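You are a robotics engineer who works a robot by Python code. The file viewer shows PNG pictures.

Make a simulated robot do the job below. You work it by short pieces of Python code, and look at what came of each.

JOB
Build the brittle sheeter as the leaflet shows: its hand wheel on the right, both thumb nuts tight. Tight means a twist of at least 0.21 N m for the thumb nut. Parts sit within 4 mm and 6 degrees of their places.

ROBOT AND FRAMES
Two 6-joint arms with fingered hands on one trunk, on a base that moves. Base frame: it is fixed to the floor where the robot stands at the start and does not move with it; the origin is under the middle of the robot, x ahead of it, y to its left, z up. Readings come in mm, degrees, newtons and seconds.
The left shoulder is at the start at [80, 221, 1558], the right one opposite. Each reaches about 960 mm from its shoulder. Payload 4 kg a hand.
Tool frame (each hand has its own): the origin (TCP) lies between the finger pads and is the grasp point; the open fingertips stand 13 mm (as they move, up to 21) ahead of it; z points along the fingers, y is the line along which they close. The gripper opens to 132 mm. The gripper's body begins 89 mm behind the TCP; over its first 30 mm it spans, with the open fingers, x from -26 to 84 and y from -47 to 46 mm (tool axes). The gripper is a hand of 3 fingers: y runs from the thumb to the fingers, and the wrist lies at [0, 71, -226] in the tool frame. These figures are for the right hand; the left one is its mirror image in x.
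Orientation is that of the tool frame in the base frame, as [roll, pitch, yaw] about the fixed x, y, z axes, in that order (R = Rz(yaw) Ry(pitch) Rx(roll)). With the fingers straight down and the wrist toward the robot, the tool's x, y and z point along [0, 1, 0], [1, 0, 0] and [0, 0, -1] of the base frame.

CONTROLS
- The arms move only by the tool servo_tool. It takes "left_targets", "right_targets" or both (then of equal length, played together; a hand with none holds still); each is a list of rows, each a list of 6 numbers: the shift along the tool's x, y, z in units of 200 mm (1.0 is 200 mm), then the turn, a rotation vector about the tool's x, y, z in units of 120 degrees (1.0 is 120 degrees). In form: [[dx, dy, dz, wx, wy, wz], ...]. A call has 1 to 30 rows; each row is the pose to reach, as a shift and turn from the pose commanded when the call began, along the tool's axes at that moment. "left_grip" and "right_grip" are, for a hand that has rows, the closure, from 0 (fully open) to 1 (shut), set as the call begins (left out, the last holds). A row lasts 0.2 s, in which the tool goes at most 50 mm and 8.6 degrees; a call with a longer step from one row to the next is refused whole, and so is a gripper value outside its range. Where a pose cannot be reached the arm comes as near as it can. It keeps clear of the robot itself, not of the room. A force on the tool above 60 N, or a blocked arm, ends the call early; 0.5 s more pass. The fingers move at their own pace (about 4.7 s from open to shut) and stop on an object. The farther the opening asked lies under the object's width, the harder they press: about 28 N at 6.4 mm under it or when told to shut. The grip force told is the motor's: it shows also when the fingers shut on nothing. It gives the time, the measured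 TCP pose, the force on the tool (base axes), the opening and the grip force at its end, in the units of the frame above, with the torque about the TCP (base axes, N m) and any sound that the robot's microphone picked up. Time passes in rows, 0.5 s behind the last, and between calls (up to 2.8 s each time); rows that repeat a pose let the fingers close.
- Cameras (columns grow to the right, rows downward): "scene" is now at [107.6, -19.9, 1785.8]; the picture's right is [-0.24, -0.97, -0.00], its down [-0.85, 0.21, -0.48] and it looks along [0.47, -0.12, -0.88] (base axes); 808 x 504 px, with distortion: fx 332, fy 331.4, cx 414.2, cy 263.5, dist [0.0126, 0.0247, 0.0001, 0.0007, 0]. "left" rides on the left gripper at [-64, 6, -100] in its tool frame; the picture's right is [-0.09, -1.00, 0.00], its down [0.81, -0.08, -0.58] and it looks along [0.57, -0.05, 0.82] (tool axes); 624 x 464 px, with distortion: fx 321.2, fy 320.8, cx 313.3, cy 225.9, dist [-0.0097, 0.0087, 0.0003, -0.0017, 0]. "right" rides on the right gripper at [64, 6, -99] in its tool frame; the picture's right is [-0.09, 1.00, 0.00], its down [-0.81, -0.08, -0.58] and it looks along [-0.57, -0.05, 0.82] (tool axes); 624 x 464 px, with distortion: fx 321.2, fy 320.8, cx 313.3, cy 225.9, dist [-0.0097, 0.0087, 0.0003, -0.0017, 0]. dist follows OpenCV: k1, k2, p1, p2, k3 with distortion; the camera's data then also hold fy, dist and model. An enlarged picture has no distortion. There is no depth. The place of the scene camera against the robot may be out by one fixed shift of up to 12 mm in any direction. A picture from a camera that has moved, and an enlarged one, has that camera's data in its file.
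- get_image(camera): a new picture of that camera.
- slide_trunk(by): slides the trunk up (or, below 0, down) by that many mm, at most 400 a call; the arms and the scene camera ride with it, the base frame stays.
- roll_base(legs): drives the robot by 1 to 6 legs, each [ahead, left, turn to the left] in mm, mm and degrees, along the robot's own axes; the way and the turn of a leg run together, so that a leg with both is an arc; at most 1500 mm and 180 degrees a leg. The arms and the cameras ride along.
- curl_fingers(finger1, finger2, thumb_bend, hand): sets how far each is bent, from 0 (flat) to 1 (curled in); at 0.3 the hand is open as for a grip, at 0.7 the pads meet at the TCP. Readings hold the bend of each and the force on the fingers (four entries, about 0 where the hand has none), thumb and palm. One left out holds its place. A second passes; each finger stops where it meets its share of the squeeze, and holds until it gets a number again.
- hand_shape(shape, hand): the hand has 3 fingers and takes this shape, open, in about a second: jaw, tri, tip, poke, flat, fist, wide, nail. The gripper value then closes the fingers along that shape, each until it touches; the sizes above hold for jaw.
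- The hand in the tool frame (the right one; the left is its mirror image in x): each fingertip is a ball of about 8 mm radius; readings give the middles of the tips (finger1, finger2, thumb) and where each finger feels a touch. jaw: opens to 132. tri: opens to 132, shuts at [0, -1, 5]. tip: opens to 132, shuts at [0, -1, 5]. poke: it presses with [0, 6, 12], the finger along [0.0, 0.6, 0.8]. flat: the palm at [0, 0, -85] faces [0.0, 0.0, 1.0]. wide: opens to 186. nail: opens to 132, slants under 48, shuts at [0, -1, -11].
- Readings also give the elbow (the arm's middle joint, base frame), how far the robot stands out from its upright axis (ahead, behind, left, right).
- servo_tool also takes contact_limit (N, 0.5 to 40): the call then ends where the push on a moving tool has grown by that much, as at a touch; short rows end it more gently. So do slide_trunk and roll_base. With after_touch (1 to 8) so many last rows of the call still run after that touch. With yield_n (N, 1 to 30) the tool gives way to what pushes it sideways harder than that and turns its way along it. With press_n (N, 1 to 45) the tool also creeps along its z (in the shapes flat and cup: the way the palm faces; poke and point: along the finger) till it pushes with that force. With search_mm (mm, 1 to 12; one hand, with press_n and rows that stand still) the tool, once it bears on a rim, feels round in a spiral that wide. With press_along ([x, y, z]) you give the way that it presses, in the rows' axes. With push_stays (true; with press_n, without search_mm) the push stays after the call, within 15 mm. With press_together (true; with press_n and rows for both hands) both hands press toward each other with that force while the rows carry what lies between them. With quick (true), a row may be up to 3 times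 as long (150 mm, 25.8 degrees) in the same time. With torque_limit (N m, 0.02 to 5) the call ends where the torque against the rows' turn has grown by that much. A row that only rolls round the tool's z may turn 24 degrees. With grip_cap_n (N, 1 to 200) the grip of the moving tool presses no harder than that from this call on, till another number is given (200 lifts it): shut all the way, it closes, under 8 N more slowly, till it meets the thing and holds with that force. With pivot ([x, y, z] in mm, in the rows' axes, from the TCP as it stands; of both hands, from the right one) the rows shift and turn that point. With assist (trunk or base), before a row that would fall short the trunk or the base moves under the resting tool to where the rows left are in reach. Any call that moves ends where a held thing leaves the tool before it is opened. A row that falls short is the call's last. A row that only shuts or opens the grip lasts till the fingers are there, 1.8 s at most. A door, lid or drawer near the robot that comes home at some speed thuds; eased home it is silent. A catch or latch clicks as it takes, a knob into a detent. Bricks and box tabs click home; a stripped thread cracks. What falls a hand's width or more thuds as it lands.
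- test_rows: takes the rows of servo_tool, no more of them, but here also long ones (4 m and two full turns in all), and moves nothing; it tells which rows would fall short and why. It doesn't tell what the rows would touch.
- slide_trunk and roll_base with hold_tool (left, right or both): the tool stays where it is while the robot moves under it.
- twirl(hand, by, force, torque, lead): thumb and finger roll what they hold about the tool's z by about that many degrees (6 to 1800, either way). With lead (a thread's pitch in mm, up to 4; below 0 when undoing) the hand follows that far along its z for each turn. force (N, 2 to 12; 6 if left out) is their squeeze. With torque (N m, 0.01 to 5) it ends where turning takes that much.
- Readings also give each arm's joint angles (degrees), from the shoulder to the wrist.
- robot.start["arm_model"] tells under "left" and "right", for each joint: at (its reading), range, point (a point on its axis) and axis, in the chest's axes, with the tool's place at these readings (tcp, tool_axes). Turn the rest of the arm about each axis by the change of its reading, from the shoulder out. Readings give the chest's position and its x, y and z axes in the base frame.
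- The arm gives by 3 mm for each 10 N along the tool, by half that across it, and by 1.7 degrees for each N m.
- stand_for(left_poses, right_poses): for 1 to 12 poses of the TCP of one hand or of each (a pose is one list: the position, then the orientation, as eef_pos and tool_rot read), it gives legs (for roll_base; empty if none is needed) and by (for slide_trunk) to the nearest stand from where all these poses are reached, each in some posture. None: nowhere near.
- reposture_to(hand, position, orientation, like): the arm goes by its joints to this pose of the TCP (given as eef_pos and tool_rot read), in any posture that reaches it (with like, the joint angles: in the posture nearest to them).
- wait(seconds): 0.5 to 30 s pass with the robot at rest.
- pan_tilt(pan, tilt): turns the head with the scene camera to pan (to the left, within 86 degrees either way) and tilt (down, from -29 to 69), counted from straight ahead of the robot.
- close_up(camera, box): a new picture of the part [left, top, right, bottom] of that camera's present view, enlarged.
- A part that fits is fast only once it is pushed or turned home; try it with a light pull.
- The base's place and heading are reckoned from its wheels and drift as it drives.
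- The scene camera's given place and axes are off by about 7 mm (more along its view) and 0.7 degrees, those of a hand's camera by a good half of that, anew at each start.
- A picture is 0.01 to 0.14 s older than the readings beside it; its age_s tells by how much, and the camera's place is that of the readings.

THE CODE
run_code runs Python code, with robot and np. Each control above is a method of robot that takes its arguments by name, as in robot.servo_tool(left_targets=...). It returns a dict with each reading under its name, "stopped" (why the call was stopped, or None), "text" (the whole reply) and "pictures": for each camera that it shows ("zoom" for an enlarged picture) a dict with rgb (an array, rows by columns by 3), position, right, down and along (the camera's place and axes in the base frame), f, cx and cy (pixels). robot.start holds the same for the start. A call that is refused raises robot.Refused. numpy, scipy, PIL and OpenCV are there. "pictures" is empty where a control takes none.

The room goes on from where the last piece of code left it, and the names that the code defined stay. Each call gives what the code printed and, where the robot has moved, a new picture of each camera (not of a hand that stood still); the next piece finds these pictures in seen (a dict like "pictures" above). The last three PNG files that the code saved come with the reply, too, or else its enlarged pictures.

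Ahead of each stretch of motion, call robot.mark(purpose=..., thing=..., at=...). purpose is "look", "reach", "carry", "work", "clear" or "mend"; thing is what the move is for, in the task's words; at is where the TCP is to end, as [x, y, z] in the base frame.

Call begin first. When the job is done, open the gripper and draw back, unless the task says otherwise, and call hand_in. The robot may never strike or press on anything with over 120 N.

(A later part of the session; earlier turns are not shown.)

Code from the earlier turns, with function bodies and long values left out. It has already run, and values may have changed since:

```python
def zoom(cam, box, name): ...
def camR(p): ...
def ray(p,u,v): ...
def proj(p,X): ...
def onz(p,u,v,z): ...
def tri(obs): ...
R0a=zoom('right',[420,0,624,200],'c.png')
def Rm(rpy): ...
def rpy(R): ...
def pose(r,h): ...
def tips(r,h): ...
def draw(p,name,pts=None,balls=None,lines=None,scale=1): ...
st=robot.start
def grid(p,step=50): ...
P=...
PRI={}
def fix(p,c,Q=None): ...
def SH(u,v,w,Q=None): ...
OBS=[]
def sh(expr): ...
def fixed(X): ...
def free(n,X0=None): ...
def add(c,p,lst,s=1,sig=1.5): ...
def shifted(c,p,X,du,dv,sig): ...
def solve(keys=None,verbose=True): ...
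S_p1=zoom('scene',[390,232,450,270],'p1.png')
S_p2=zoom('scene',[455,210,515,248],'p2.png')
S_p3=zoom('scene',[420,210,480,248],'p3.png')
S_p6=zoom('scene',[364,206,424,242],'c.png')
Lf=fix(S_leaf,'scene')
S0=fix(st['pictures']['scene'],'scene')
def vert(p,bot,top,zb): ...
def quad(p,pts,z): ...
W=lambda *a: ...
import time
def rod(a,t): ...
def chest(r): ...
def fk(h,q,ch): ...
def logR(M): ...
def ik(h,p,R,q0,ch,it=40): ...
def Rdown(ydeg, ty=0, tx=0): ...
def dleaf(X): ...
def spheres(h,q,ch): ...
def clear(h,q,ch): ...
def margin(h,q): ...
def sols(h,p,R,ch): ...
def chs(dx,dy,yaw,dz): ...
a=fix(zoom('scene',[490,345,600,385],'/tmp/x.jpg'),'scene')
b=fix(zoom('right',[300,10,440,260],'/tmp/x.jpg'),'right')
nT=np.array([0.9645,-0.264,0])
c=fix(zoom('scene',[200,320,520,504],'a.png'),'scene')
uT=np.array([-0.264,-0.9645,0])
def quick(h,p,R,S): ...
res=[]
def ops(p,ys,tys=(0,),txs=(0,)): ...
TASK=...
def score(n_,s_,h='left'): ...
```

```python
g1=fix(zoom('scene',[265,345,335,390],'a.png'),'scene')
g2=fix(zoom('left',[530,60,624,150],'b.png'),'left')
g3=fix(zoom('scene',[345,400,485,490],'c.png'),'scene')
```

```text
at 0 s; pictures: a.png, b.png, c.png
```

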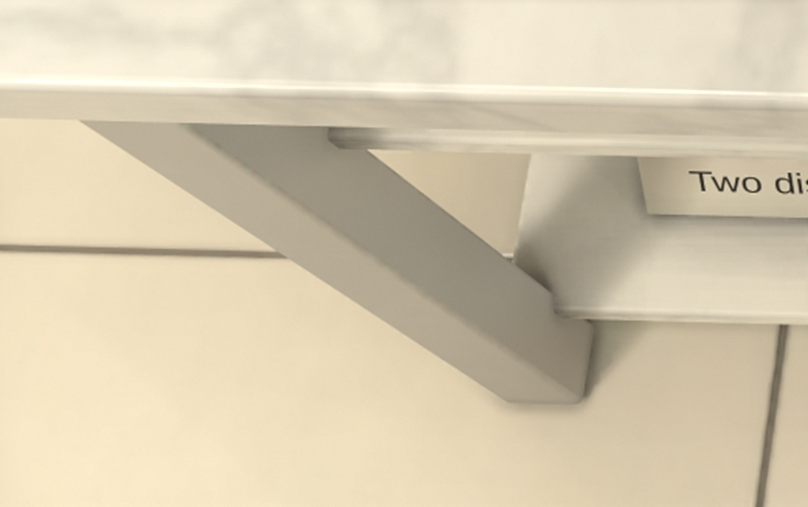

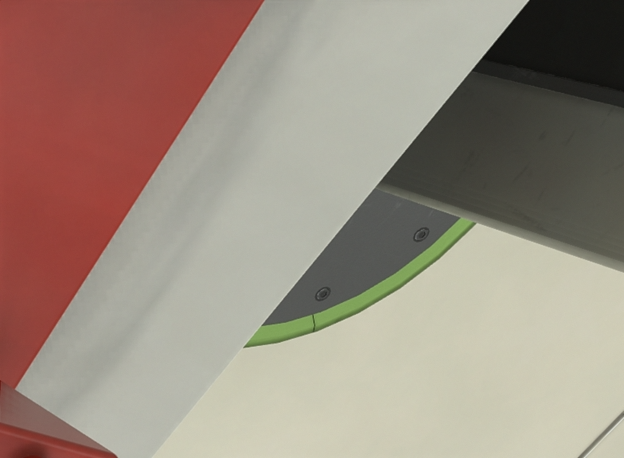

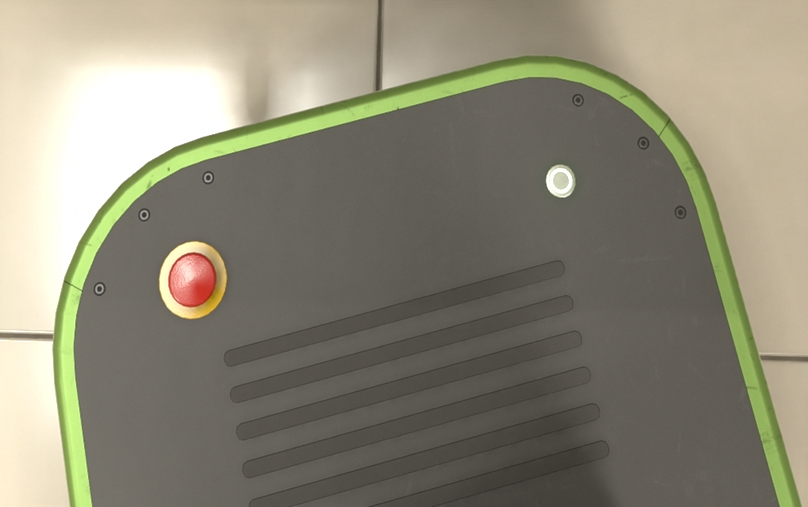

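```python
F=onz(g1,584,402,0); print('leg',F@nT,F@uT, onz(g1,594,322,0)@nT, onz(g1,508,402,0)@uT)
for px in [(555,314),(572,319),(329,140),(343,150)]:
    o,d=ray(g1,*px); X=o+d*((F-o)@uT)/(d@uT); print(px,X@nT,X[2])
outl=[(54,350),(64,282),(90,222),(150,163),(205,137),(380,91),(500,61),(560,56),(620,77),(670,118),(710,182),(757,355)]
for z in (200,280):
    O=np.array([onz(g3,*q,z) for q in outl]); print(z,O[:,:2].round(0).tolist())
    for yaw in (-15,-25,-30,-35):
        print(yaw,((O@rod([0,0,1],np.radians(yaw)).T)@nT).max())
for z in (200,280,350): print(onz(g2,313,330,z),onz(g3,64,282,z))
```

```text
leg 406.10914764771485 -539.7355578423305 441.56885813525594 -574.623355762055
(555, 314) 432.00878201697464 67.2779674451615
(572, 319) 435.0648934718006 40.52512441473186
(329, 140) 432.8622720426943 383.14353539143417
(343, 150) 433.0685369293786 366.7975910606069
200 [[133.0, 244.0], [174.0, 231.0], [207.0, 206.0], [236.0, 157.0], [244.0, 113.0], [244.0, -22.0], [243.0, -116.0], [235.0, -162.0], [211.0, -202.0], [175.0, -231.0], [126.0, -247.0], [13.0, -245.0]]
-15 243.74349373874824
-25 259.09652332348907
-30 267.7854502918308
-35 274.756831950384
280 [[132.0, 231.0], [170.0, 219.0], [203.0, 195.0], [230.0, 148.0], [237.0, 107.0], [237.0, -22.0], [236.0, -111.0], [229.0, -154.0], [206.0, -193.0], [171.0, -220.0], [126.0, -235.0], [18.0, -234.0]]
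-15 237.0960433181806
-25 251.49279150071996
-30 259.5901259682136
-35 266.01615724697825
[-216.19  232.21  200.  ] [173.52 230.8  200.  ]
[-146.71  213.46  280.  ] [170.4  218.59 280.  ]
[-85.92 197.05 350.  ] [167.68 207.9  350.  ]
at 0 s; pictures: none, as the robot has not moved
```

```python
robot.mark(purpose='reach',thing='lower bearing blocks in the tray',at=[721,-381,1137])
r=robot.roll_base(legs=[[126,-54,-30]])
print(r['text'])
```

```text
clock: 2.4
left_eef_pos: [715.3, -387.6, 1134.1]
left_tool_rot: [-179.6, -0.3, 59.3]
left_ft_force: [1.2, 0.2, -0.5]
left_moment: [0.05, -0.01, 0.02]
left_opening: 131.7
left_grip_force: 0.1
left_shape: jaw
left_bend: [0.3, 0.3, 0.3]
left_finger forces: [0.0, 0.0, 0.1, 0.0, 0.0, 0.0]
left_fingertips: [[-11.6, 74.0, 5.1], [11.2, 74.1, 5.0], [-0.3, -74.8, 5.3]]
left_joint angles: [-14.3, 73.1, 0.0, 2.3, 10.0, -114.4, 15.2]
left_elbow: [547.8, -192.4, 1485.3]
right_eef_pos: [-20.9, -615.5, 941.4]
right_tool_rot: [-179.8, -0.2, 59.3]
right_ft_force: [-0.6, -0.9, 0.3]
right_moment: [0.05, -0.03, -0.02]
right_opening: 132.0
right_grip_force: 0.0
right_shape: jaw
right_bend: [0.3, 0.3, 0.3]
right_finger forces: [0.1, 0.0, 0.0, 0.1, 0.0, 0.1]
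right_fingertips: [[11.7, 74.2, 4.7], [-12.3, 74.1, 5.7], [0.6, -74.8, 4.2]]
right_joint angles: [63.1, -6.9, 0.0, 101.1, -37.6, -110.2, -71.5]
right_elbow: [62.1, -305.7, 1178.9]
trunk travel left (down, up): [-811.0, 29.0]
robot x, y, heading: [104.7, -82.4, -30.8]
stands out: [816.0, 290.0, 305.0, 572.0]
chest position: [107.1, -86.7, 1557.9]
chest axes: [[0.86, -0.5103, -0.0033], [0.5103, 0.86, 0.0017], [0.002, -0.0031, 1.0]]
head pan, tilt: [-14.0, 61.0]
at 2 s; pictures: scene, right, left
```

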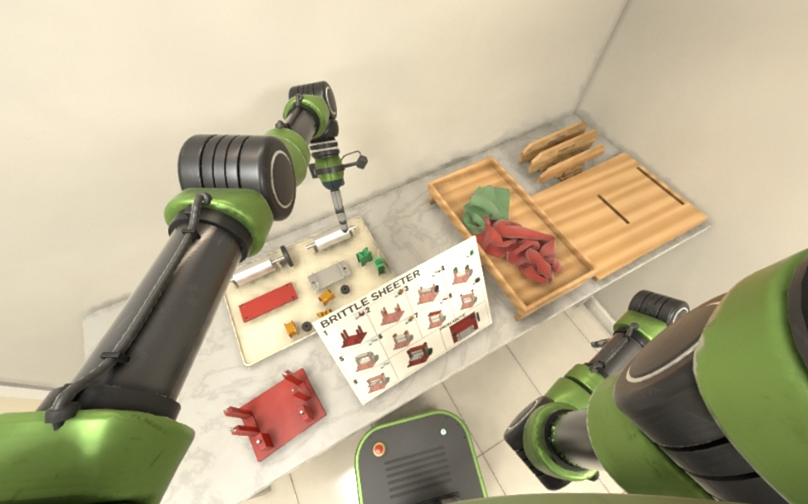

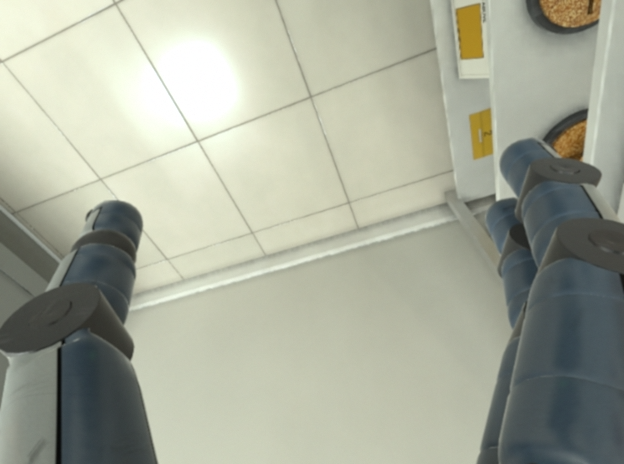

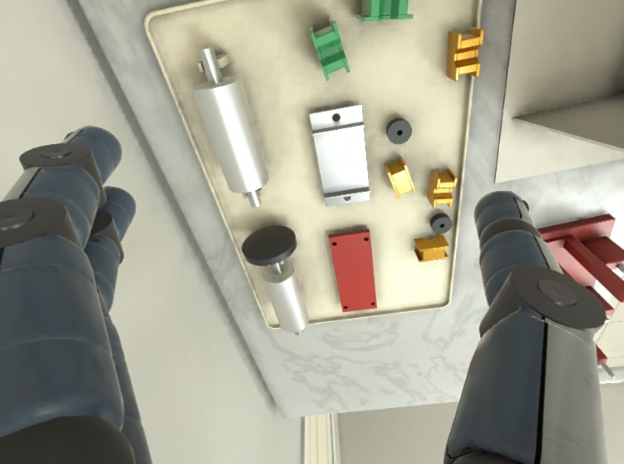

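```python
r1=r; seen1=seen
def zs(cam,box,name,scale=2):
    p=robot.close_up(camera=cam,box=[int(round(b)) for b in box])['pictures']['zoom']; draw(p,name,scale=scale); return p
L1a=zs('left',[410,15,514,92],'a.png')
L1b=zs('left',[375,150,479,227],'b.png')
L1c=zs('left',[385,195,489,272],'c.png')
```

```text
at 2 s; pictures: a.png, b.png, c.png
```

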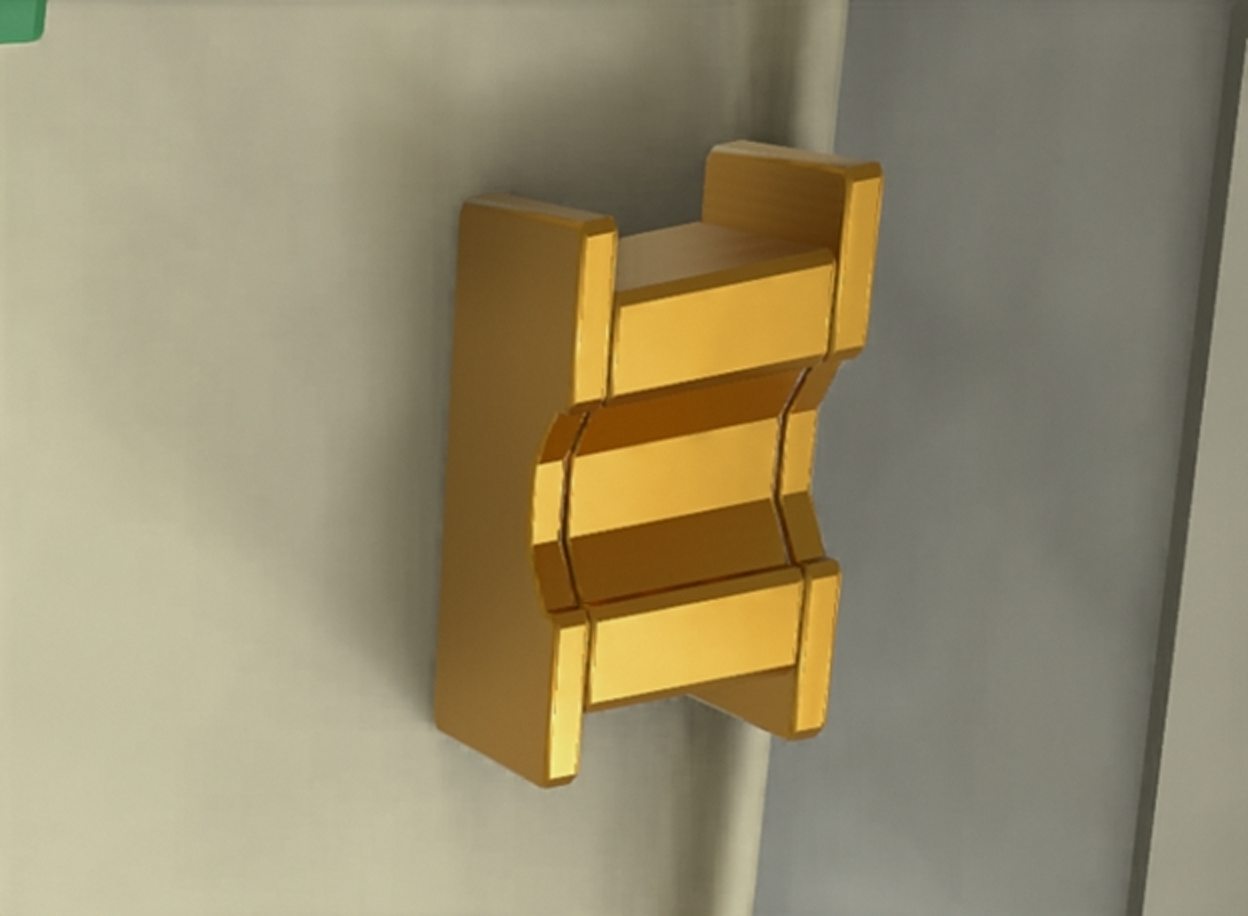

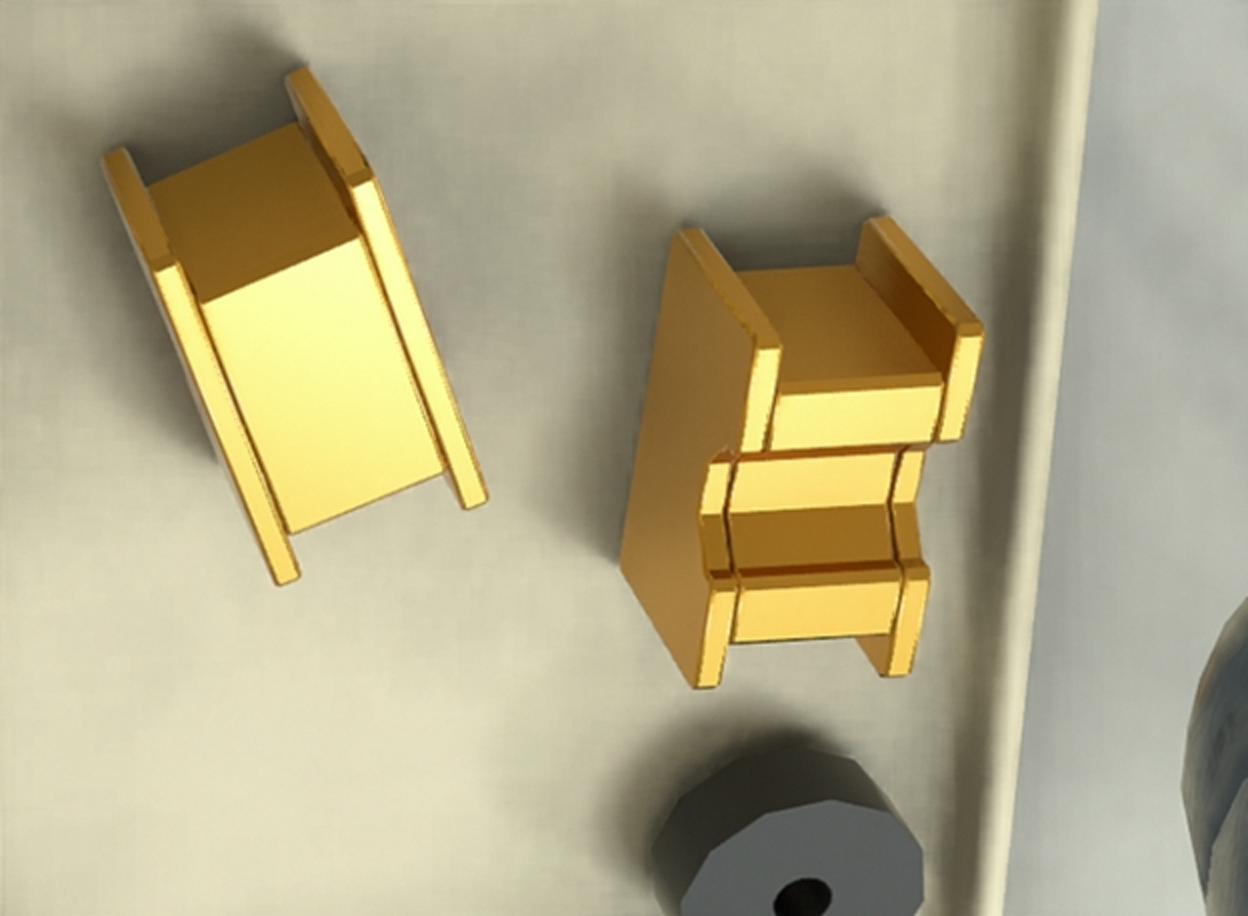

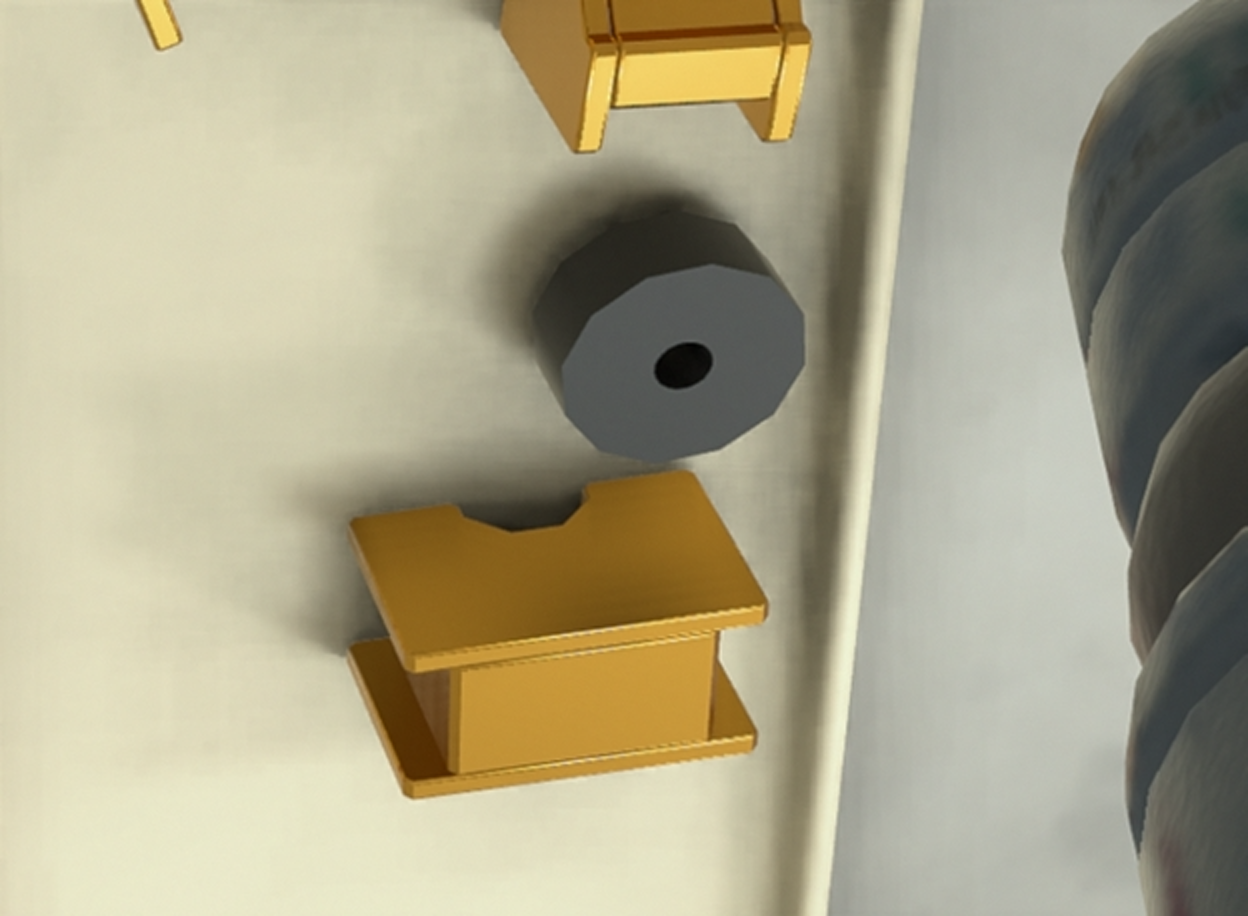

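```python
L1d=zs('left',[300,0,420,88],'a.png')
L1e=zs('left',[290,98,430,212],'b.png')
L1f=zs('left',[235,220,395,340],'c.png')
```

```text
at 2 s; pictures: a.png, b.png, c.png
```

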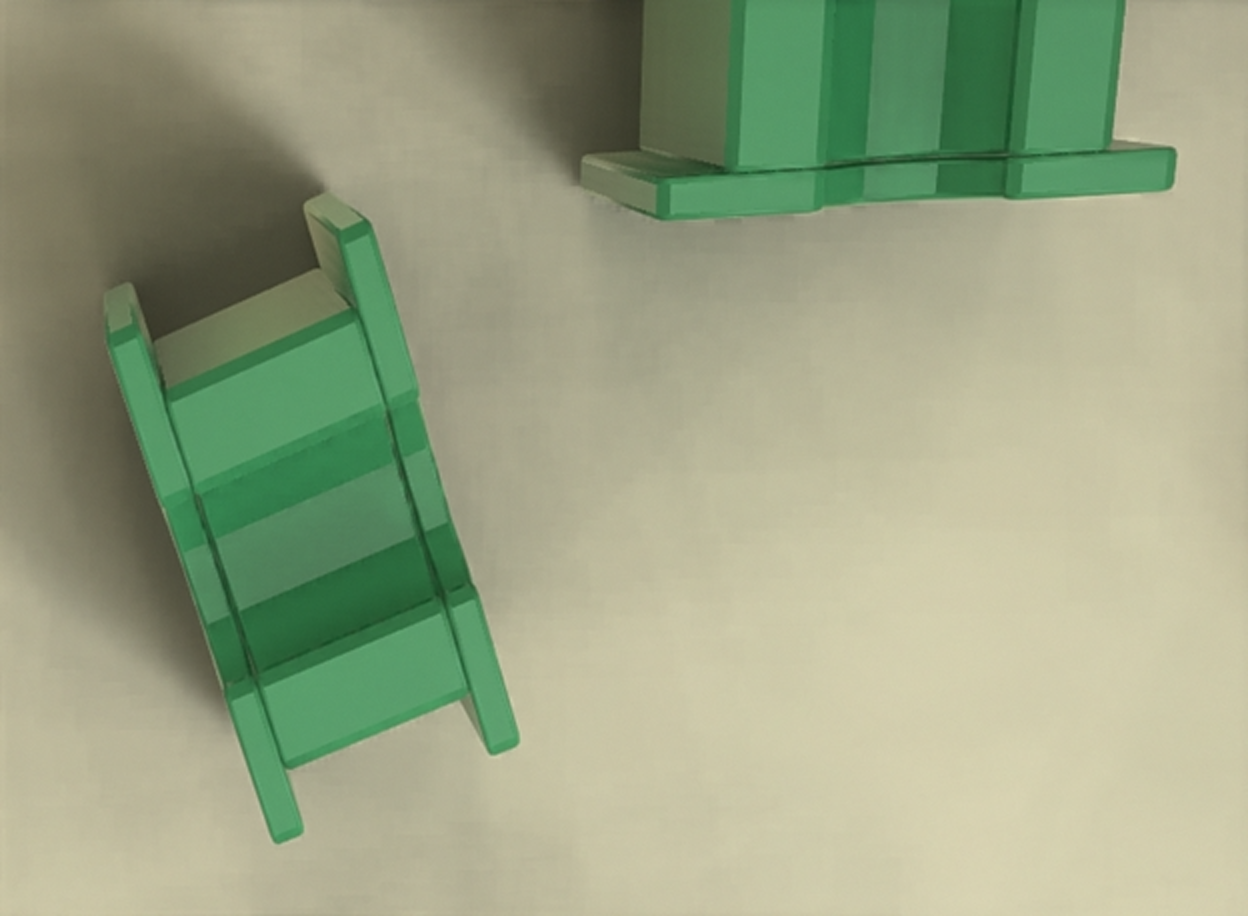

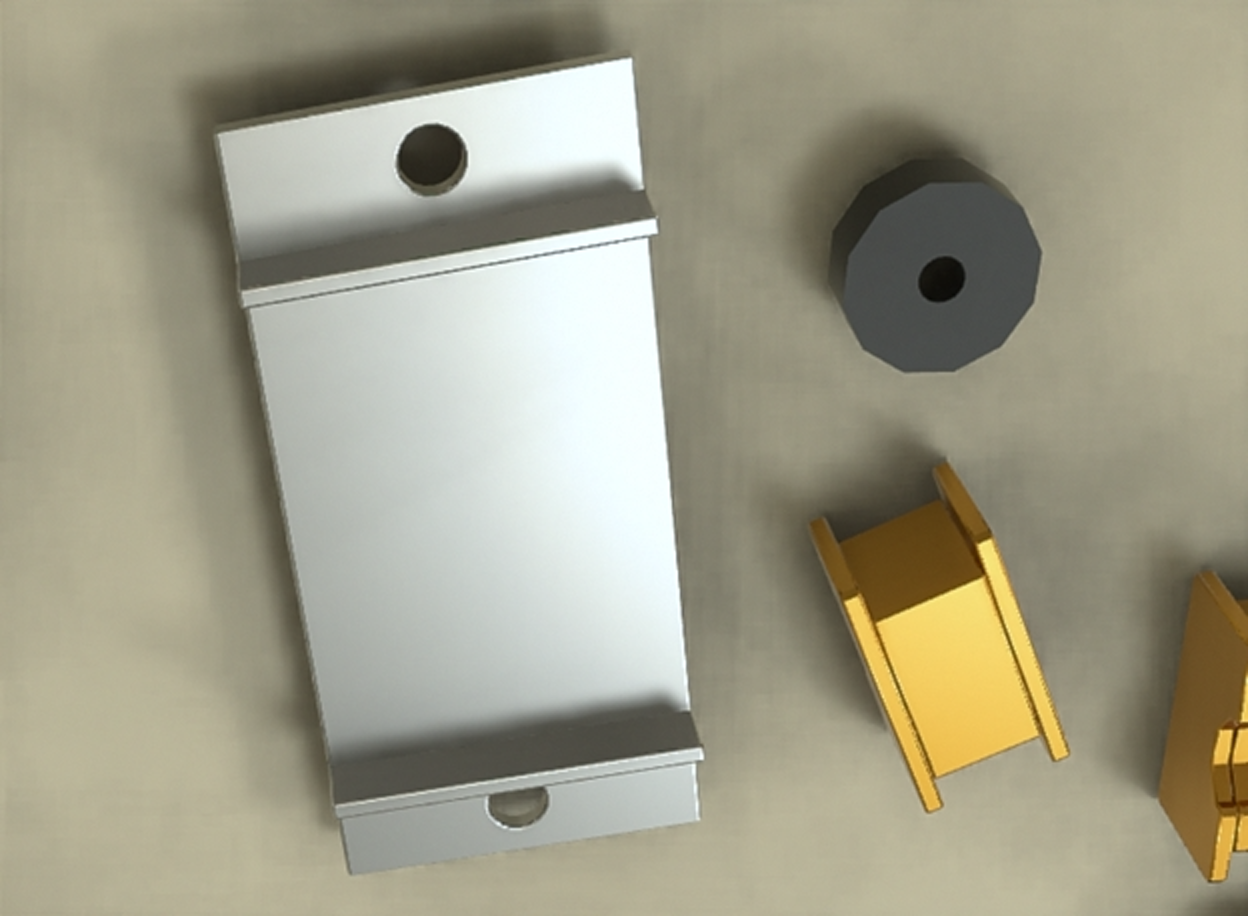

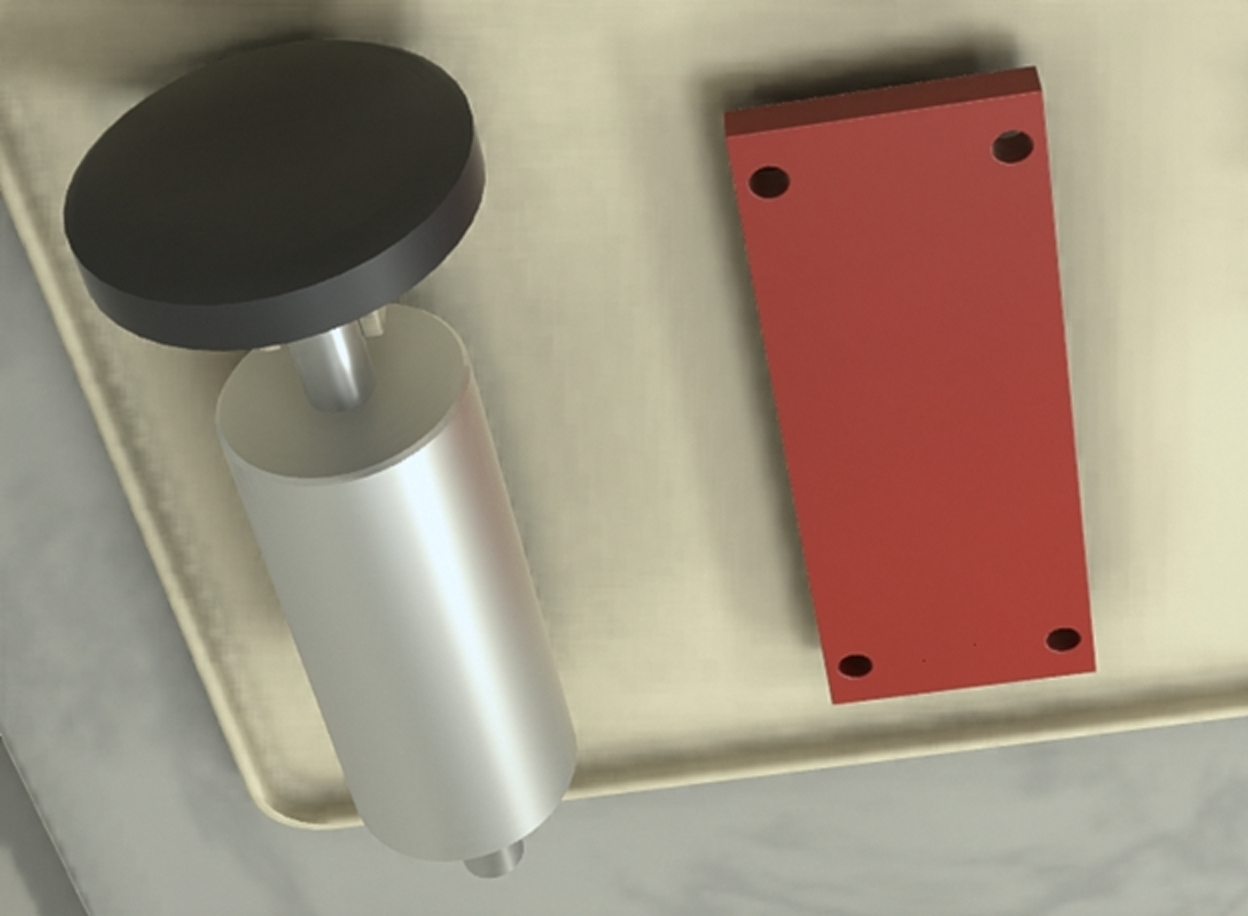

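```python
S1a=zs('scene',[215,362,335,465],'a.png',1.5)
S1b=zs('scene',[235,250,365,345],'b.png',1.5)
L1g=zs('left',[150,35,330,215],'c.png')
```

```text
at 2 s; pictures: a.png, b.png, c.png
```

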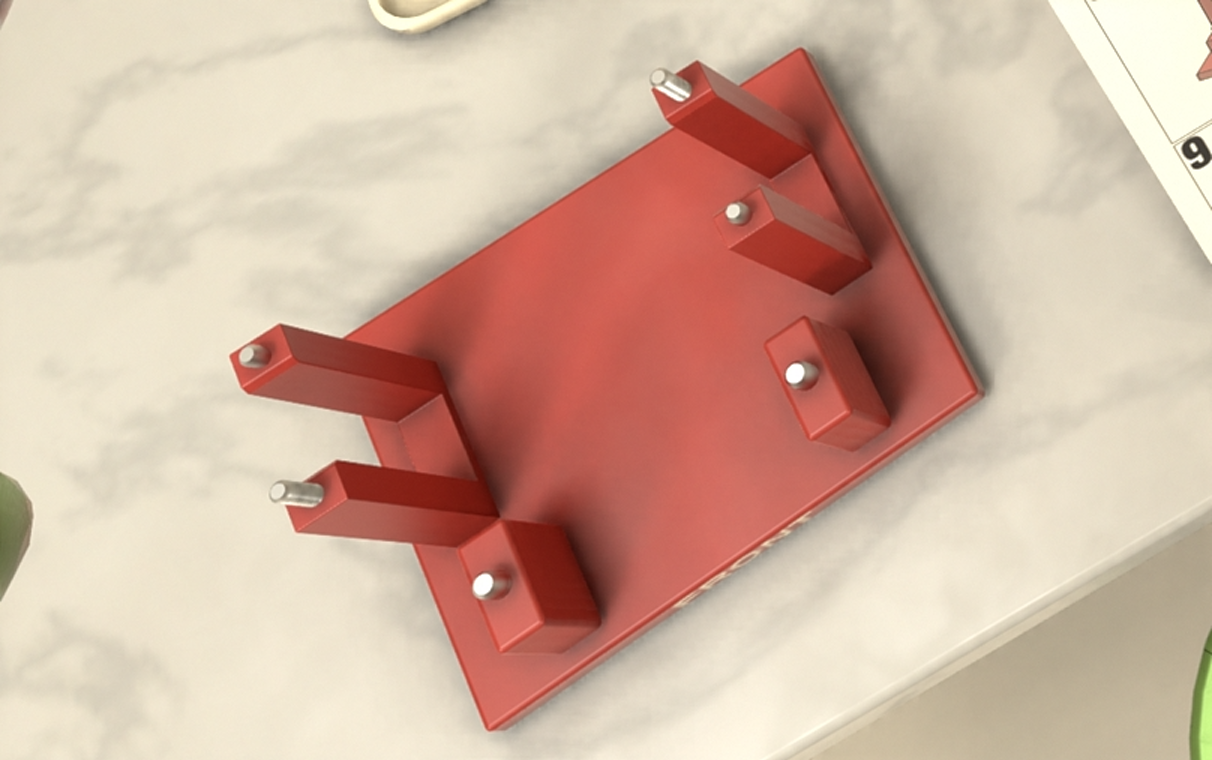

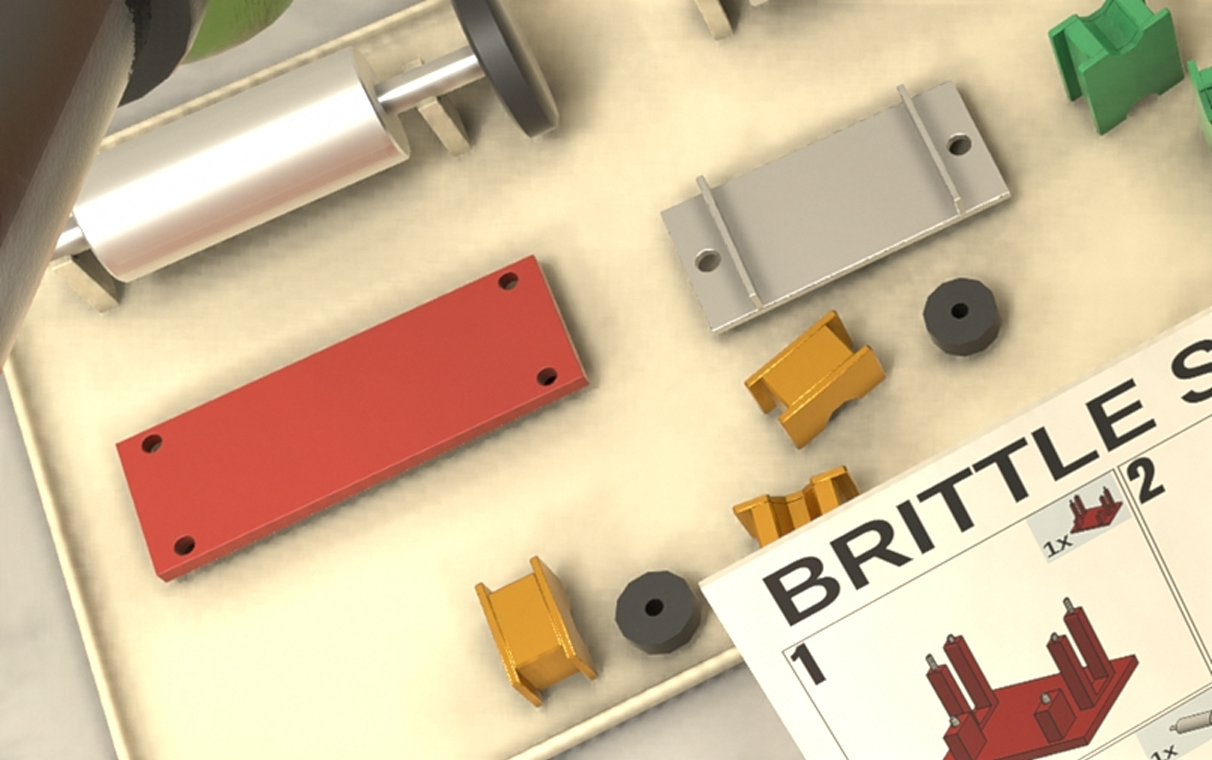

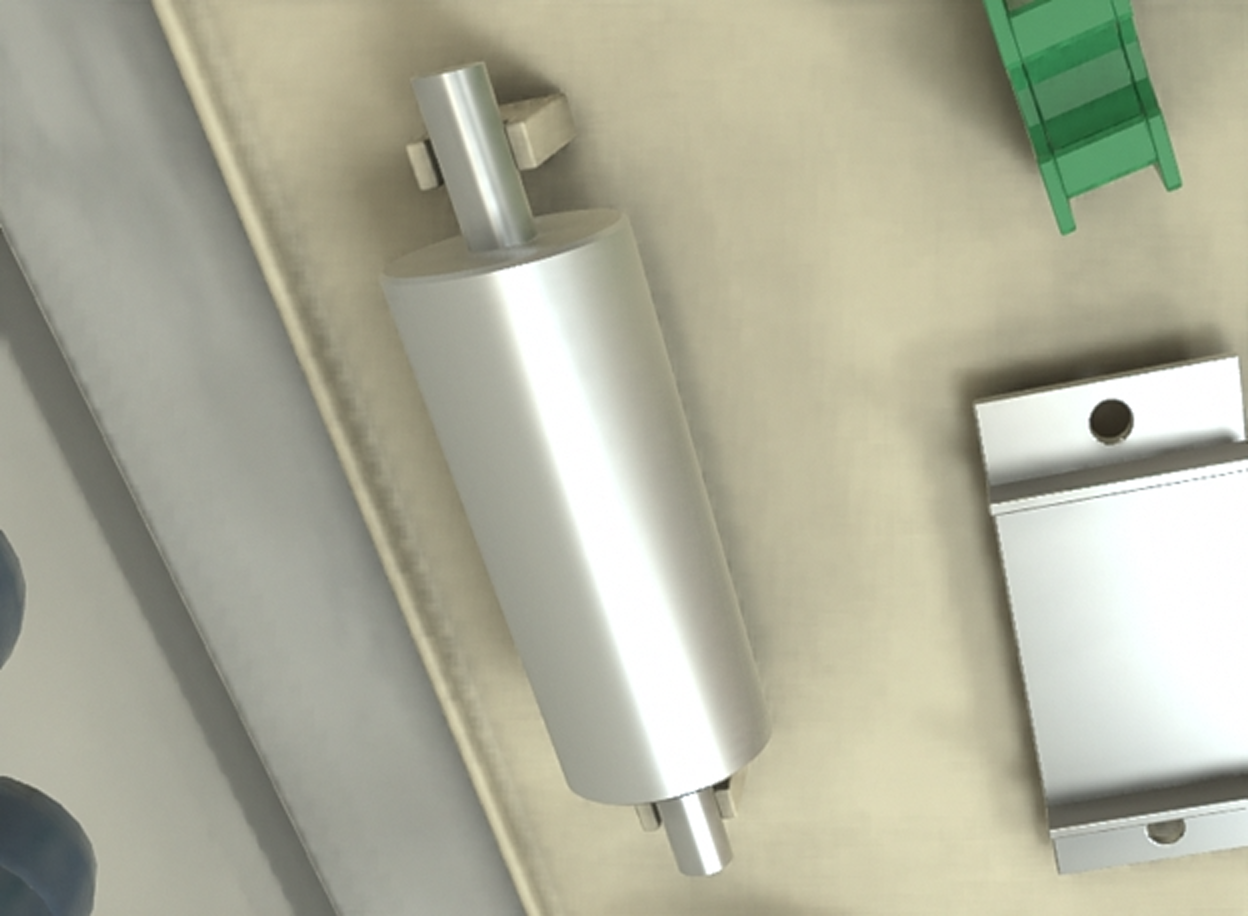

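```python
VIEW={}
def vkey(p): return tuple(np.round(p['position'],1))+tuple(np.round(p['along'],4))
def view(p,c,stand=1):
    k=vkey(p)
    if k not in VIEW:
        n=f'v{len(VIEW)}'; VIEW[k]=(n,stand)
        for i in range(3):
            P[f'{n}_t{i}']=0.; PRI[f'{n}_t{i}']=(0,0.5); P[f'{n}_r{i}']=0.; PRI[f'{n}_r{i}']=(0,0.12)
for c,p,*_ in OBS: view(p,c,0)
for k,s in [('dr_x',5),('dr_y',5),('dr_a',0.7)]: P[k]=0.; PRI[k]=(0,s)
def rv(w):
    a=np.linalg.norm(w); return np.eye(3) if a<1e-12 else rod(np.array(w)/a,np.radians(a))
CAMT={}
for h in ('left','right'):
    p_,R_=pose(st,h); pc=st['pictures'][h]; CAMT[h]=camR(pc).T@(p_-pc['position'])
CAMT['scene']=np.zeros(3)
def fix(p,c,Q=None,raw=False):
    Q=Q or P; q=dict(p); R=camR(p); o=np.array(p['position'],float); piv=o+R@CAMT[c]
    o=o+R@np.array([Q[f'{c}_t{i}'] for i in range(3)]); R=R@rv([Q[f'{c}_r{i}'] for i in range(3)])
    v=VIEW.get(vkey(p))
    if v and not raw:
        D=rv([Q[f'{v[0]}_r{i}'] for i in range(3)]); o=piv+D@(o-piv)+[Q[f'{v[0]}_t{i}'] for i in range(3)]; R=D@R
        if v[1]==0:
            D=rv([0,0,Q['dr_a']]); o=D@o+[Q['dr_x'],Q['dr_y'],0]; R=D@R
    q['position']=o; q['right'],q['down'],q['along']=R.T; return q
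def OB(n,a,b,w,Q=None):
    Q=Q or P; t=np.radians(Q[n+'_a']); c,s=np.cos(t),np.sin(t)
    return np.array([Q[n+'_x']+a*c-b*s,Q[n+'_y']+a*s+b*c,Q['z0']+Q['tt']+w])
def ob(n,expr):
    code=compile(expr,'e','eval'); f=lambda Q: OB(n,*eval(code,{},Q),Q); f.name=n+':'+expr; return f
def addo(c,p,n,lst,s=1,sig=1.5):
    view(p,c); add(c,p,[(ob(n,e) if n else e,u,v) for e,u,v in lst],s,sig)
P.update(tt=3,L=20.7,Fm=10,W=11.5,hB=27,hC=25,hG=51,hN=11,ph=18,pb=10,pL=80,pW=29,fh=14,fL=61,fW=28.5,fR=42,frh=25); PRI['tt']=(3,1.0)
for n,x,y,a in [('b1',626,-193,69),('b2',585,-350,65),('c1',656,-100,-15),('c2',666,-230,91),('g1',689,-396,86),('g2',631,-409,-22),('n1',636,-136,0),('n2',651,-285,0),('pl',772,-97,75),('fd',721,-279,75)]:
    P[n+'_x'],P[n+'_y'],P[n+'_a']=x,y,a
PRI['n1_a']=(0,1); PRI['n2_a']=(0,1)
addo('left',L1b,'b1',[('-L,-Fm,hB',767,345),('L,-Fm,hB',706,688),('-L,Fm,hB',971,331),('L,Fm,hB',896,676),('-L,-Fm,0',693,229),('-L,Fm,0',878,218)],2)
addo('scene',S_p1,'b1',[('L,-Fm,hB',499,246),('L,Fm,hB',488,320),('L,W,0',486,380)])
addo('scene',S1b,'b1',[('L,-Fm,hB',735,510),('-L,-Fm,hB',845,468)],1.5,1)
addo('left',L1b,'c2',[('-L,-Fm,hC',166,262),('L,-Fm,hC',289,582),('-L,Fm,hC',364,177),('L,Fm,hC',478,506),('-L,-Fm,0',114,152),('-L,Fm,0',298,71)],2)
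addo('scene',S_p1,'c2',[('L,-Fm,hC',587,95),('-L,-Fm,hC',750,60),('-L,Fm,hC',776,128),('L,Fm,hC',611,165)])
addo('scene',S1b,'c2',[('L,-Fm,hC',745,385),('-L,-Fm,hC',835,312),('-L,Fm,hC',869,346),('L,Fm,hC',779,419)],1.5,1)
addo('left',L1c,'c1',[('L,-Fm,hC',411,664),('-L,-Fm,hC',767,613),('L,Fm,hC',408,790),('-L,Fm,hC',756,742),('L,-W,0',350,520),('-L,-W,0',692,469)],2)
addo('scene',S_p1,'c1',[('L,Fm,hC',131,179),('L,-Fm,hC',215,180),('-L,Fm,hC',123,328),('-L,-Fm,hC',209,329),('-L,Fm,0',128,382),('-L,-Fm,0',212,383)])
addo('scene',S1b,'c1',[('L,Fm,hC',479,584),('L,-Fm,hC',535,557),('-L,Fm,hC',517,685),('-L,-Fm,hC',575,656)],1.5,1)
addo('left',L1a,'b2',[('-L,-Fm,hB',600,228),('L,-Fm,hB',563,783),('-L,Fm,hB',868,173),('L,Fm,hB',810,734),('-L,-Fm,0',478,198),('-L,Fm,0',727,144)],2,2.5)
addo('left',L1d,'g1',[('-L,-Fm,hG',122,333),('L,-Fm,hG',290,838),('-L,Fm,hG',354,225),('L,Fm,hG',506,750)],2)
addo('scene',S_p2,'g1',[('L,-Fm,hG',366,114),('-L,-Fm,hG',528,91),('-L,Fm,hG',552,157),('L,Fm,hG',386,179),('L,W,0',352,304),('-L,W,0',513,282)])
addo('left',L1d,'g2',[('L,Fm,hG',660,199),('-L,Fm,hG',1175,168)],2)
addo('scene',S_p2,'g2',[('L,Fm,hG',552,241),('L,-Fm,hG',637,251),('-L,Fm,hG',547,384),('-L,-Fm,hG',634,395)])
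addo('left',L1c,'n1',[('0,0,hN',683,365)],2,1); addo('scene',S_p1,'n1',[('0,0,hN',336,324)],1,1); addo('scene',S1b,'n1',[('0,0,hN',654,607)],1.5,.7)
addo('left',L1e,'n2',[('0,0,hN',942,279)],2,1); addo('scene',S_p3,'n2',[('0,0,hN',518,437)],1,1); addo('scene',S1b,'n2',[('0,0,hN',959,311)],1.5,.7)
addo('scene',S_p6,'pl',[('U,-Vp,ph',143,171),('-U,-Vp,ph',682,180),('-U,Vp,ph',677,326),('U,Vp,ph',128,317),('pL,-pW,ph',99,150),('-pL,-pW,ph',730,160),('-pL,pW,ph',726,349),('pL,pW,ph',79,337)],1,1)
addo('left',L1f,'pl',[('-U,-Vp,ph',769,182),('-U,Vp,ph',1012,146),('U,-Vp,ph',855,665),('U,Vp,ph',1063,639),('-pL,-pW,ph',728,137),('-pL,pW,ph',1042,91),('pL,pW,ph',1096,670),('pL,-pW,ph',833,704),('-pL,-pW,pb',724,113),('-pL,pW,pb',1035,66)],2,.8)
addo('scene',S1b,'pl',[('U,-Vp,ph',152,443),('-U,-Vp,ph',508,281),('-U,Vp,ph',547,377),('U,Vp,ph',184,545)],1.5,.7)
addo('scene',S_p3,'fd',[('Us,0,fh',203,212),('-Us,0,fh',616,219),('fR,-fW,frh',246,94),('fR,fW,frh',249,280),('-fR,-fW,frh',575,99),('-fR,fW,frh',585,286),('fL,-fW,fh',167,121),('-fL,-fW,fh',646,129)])
addo('left',L1e,'fd',[('-Us,0,fh',432,160),('Us,0,fh',517,803),('-fL,-fW,fh',217,133),('-fL,fW,fh',632,57),('fL,fW,fh',700,820),('fL,-fW,fh',350,874),('-fR,-fW,frh',242,298),('-fR,fW,frh',657,226),('fR,-fW,frh',336,810),('fR,fW,frh',703,753)],2,1)
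addo('scene',S1b,'fd',[('Us,0,fh',707,260),('-Us,0,fh',959,144)],1.5,.7)
addo('scene',S1a,None,[('-U,Vp,Hp',246,355),('-U,-Vp,Hs',277,491),('U,Vp,Hs',658,77),('U,-Vp,Hp',734,211),('-Us,Vs,Hsp',483,585),('Us,Vs,Hsp',795,373),('Bu,Bb,hb',803,47),('Bu,Bf,hb',981,393),('-Bu,Bf,hb',488,730),('-U+pw,Vo,H',281,324),('-U+pw,-Vc,H',336,461),('-U+pw,-Vo,H',348,497),('-U-pw,-Vo,H',297,531),('U+pw,Vo,H',698,61),('U-pw,-Vo,hb',833,295),('U+pw,-Vo,hb',872,267),('-U-pw,Vi,hs',397,422),('-U+pw,Vi,hs',443,394),('U-pw,Vi,hs',772,178),('U+pw,Vi,hs',811,153)],1.5,.9)
import re
def solve(keys=None,verbose=True,nfev=12):
    keys=keys or list(P)
    G={}
    for i,o in enumerate(OBS): G.setdefault(id(o[1]),[]).append(i)
    UV=np.array([[o[3],o[4]] for o in OBS]); SG=np.array([o[5] for o in OBS])[:,None]
    def res(x):
        Q=dict(P); Q.update(zip(keys,x)); out=np.zeros((len(OBS),2))
        for ii in G.values():
            c,p=OBS[ii[0]][:2]; out[ii]=proj(fix(p,c,Q,raw=(c!='scene' and OBS[ii[0]][2].name=='fixed')),[OBS[i][2](Q) for i in ii])
        return np.r_[((out-UV)/SG).ravel(),[(Q[k]-m)/s for k,(m,s) in PRI.items()]]
    x=np.array([P[k] for k in keys],float)
    for it in range(nfev):
        f=res(x); J=np.array([(res(x+1e-4*e)-f)/1e-4 for e in np.eye(len(x))]).T
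        w=(1+(f/2)**2)**-0.5; H=J.T@(J*w[:,None])+1e-6*np.eye(len(x)); dx=-np.linalg.solve(H,J.T@(w*f)); x+=dx
        if np.abs(dx).max()<0.03: break
    f=res(x); P.update(zip(keys,x)); sd=np.sqrt(np.diag(np.linalg.inv(H)))
    if verbose:
        print(' '.join(f'{k}={P[k]:.2f}({s:.2f})' for k,s in zip(keys,sd) if not re.match(r'v\d',k)))
        for n,_ in VIEW.values(): print(n,np.array([P[f'{n}_{t}{i}'] for t in 'tr' for i in range(3)]))
        e=f[:2*len(OBS)].reshape(-1,2); print('rms',np.sqrt((e**2).mean()))
        for i,(o,ee) in enumerate(zip(OBS,e)):
            if np.abs(ee).max()>2.2: print('  ',i,o[0],o[2].name,ee*o[5])
t=time.time(); solve(); print(time.time()-t)
```

```text
x0=508.21(1.10) y0=32.35(1.18) z0=861.34(1.60) yaw=-9.54(0.14) U=68.00(0.18) pw=7.83(0.05) Vi=15.85(0.19) Vo=28.59(0.10) Vc=17.90(0.11) Vp=22.47(0.09) hb=13.19(0.62) hs=20.57(0.69) H=124.48(0.70) Hp=133.49(0.77) Hs=146.55(0.77) Us=52.07(0.16) Vs=-59.98(0.22) Hsp=75.42(0.68) Bu=87.52(0.26) Bf=-84.53(0.30) Bb=53.92(0.27) scene_t0=-11.59(1.68) scene_r0=0.48(0.11) scene_t1=-2.60(1.38) scene_r1=-0.44(0.12) scene_t2=-2.10(1.92) scene_r2=-0.31(0.15) left_t0=1.17(0.82) left_r0=0.10(0.10) left_t1=5.02(0.70) left_r1=0.25(0.13) left_t2=1.56(0.94) left_r2=0.06(0.14) right_t0=-0.37(1.15) right_r0=0.02(0.34) right_t1=-0.47(0.98) right_r1=-0.02(0.33) right_t2=1.01(1.09) right_r2=-0.02(0.30) dr_x=1.00(1.13) dr_y=-1.83(1.43) dr_a=-0.29(0.10) tt=3.42(0.75) L=20.71(0.07) Fm=10.14(0.05) W=11.47(0.29) hB=26.17(0.34) hC=26.08(0.31) hG=50.70(0.46) hN=15.53(0.36) ph=15.41(0.35) pb=8.08(0.51) pL=79.83(0.23) pW=28.81(0.12) fh=11.42(0.39) fL=60.90(0.21) fW=28.63(0.12) fR=41.50(0.16) frh=23.07(0.40) b1_x=621.17(0.85) b1_y=-195.34(0.81) b1_a=68.30(0.33) b2_x=567.71(0.83) b2_y=-337.25(0.74) b2_a=75.59(0.45) c1_x=655.84(0.95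) c1_y=-103.15(0.96) c1_a=-15.00(0.30) c2_x=664.99(0.87) c2_y=-232.72(0.78) c2_a=90.89(0.29) g1_x=687.47(0.92) g1_y=-400.20(0.74) g1_a=85.67(0.29) g2_x=629.30(0.88) g2_y=-412.81(0.73) g2_a=-22.33(0.33) n1_x=633.14(0.91) n1_y=-138.36(0.90) n1_a=0.00(1.00) n2_x=648.71(0.87) n2_y=-288.46(0.75) n2_a=0.00(1.00) pl_x=774.30(1.09) pl_y=-101.77(1.05) pl_a=74.82(0.15) fd_x=721.10(0.93) fd_y=-283.23(0.78) fd_a=74.81(0.16)
v0 [-0.13 -0.18  0.01 -0.04  0.01 -0.04]
v1 [ 0.14  0.16  0.01 -0.1   0.   -0.05]
v2 [0. 0. 0. 0. 0. 0.]
v3 [ 0.07  0.37 -0.06  0.07 -0.02  0.06]
v4 [ 0.23  0.1   0.    0.02 -0.04  0.05]
rms 0.560752762398212
   55 scene fixed [-15.07   5.72]
   56 scene fixed [ -6.31 -14.39]
   175 scene Bu,Bf,hb [-2.02 -1.16]
   178 scene -U+pw,-Vc,H [-0.65  2.01]
1.9860761165618896
at 2 s; pictures: none, as the robot has not moved
```

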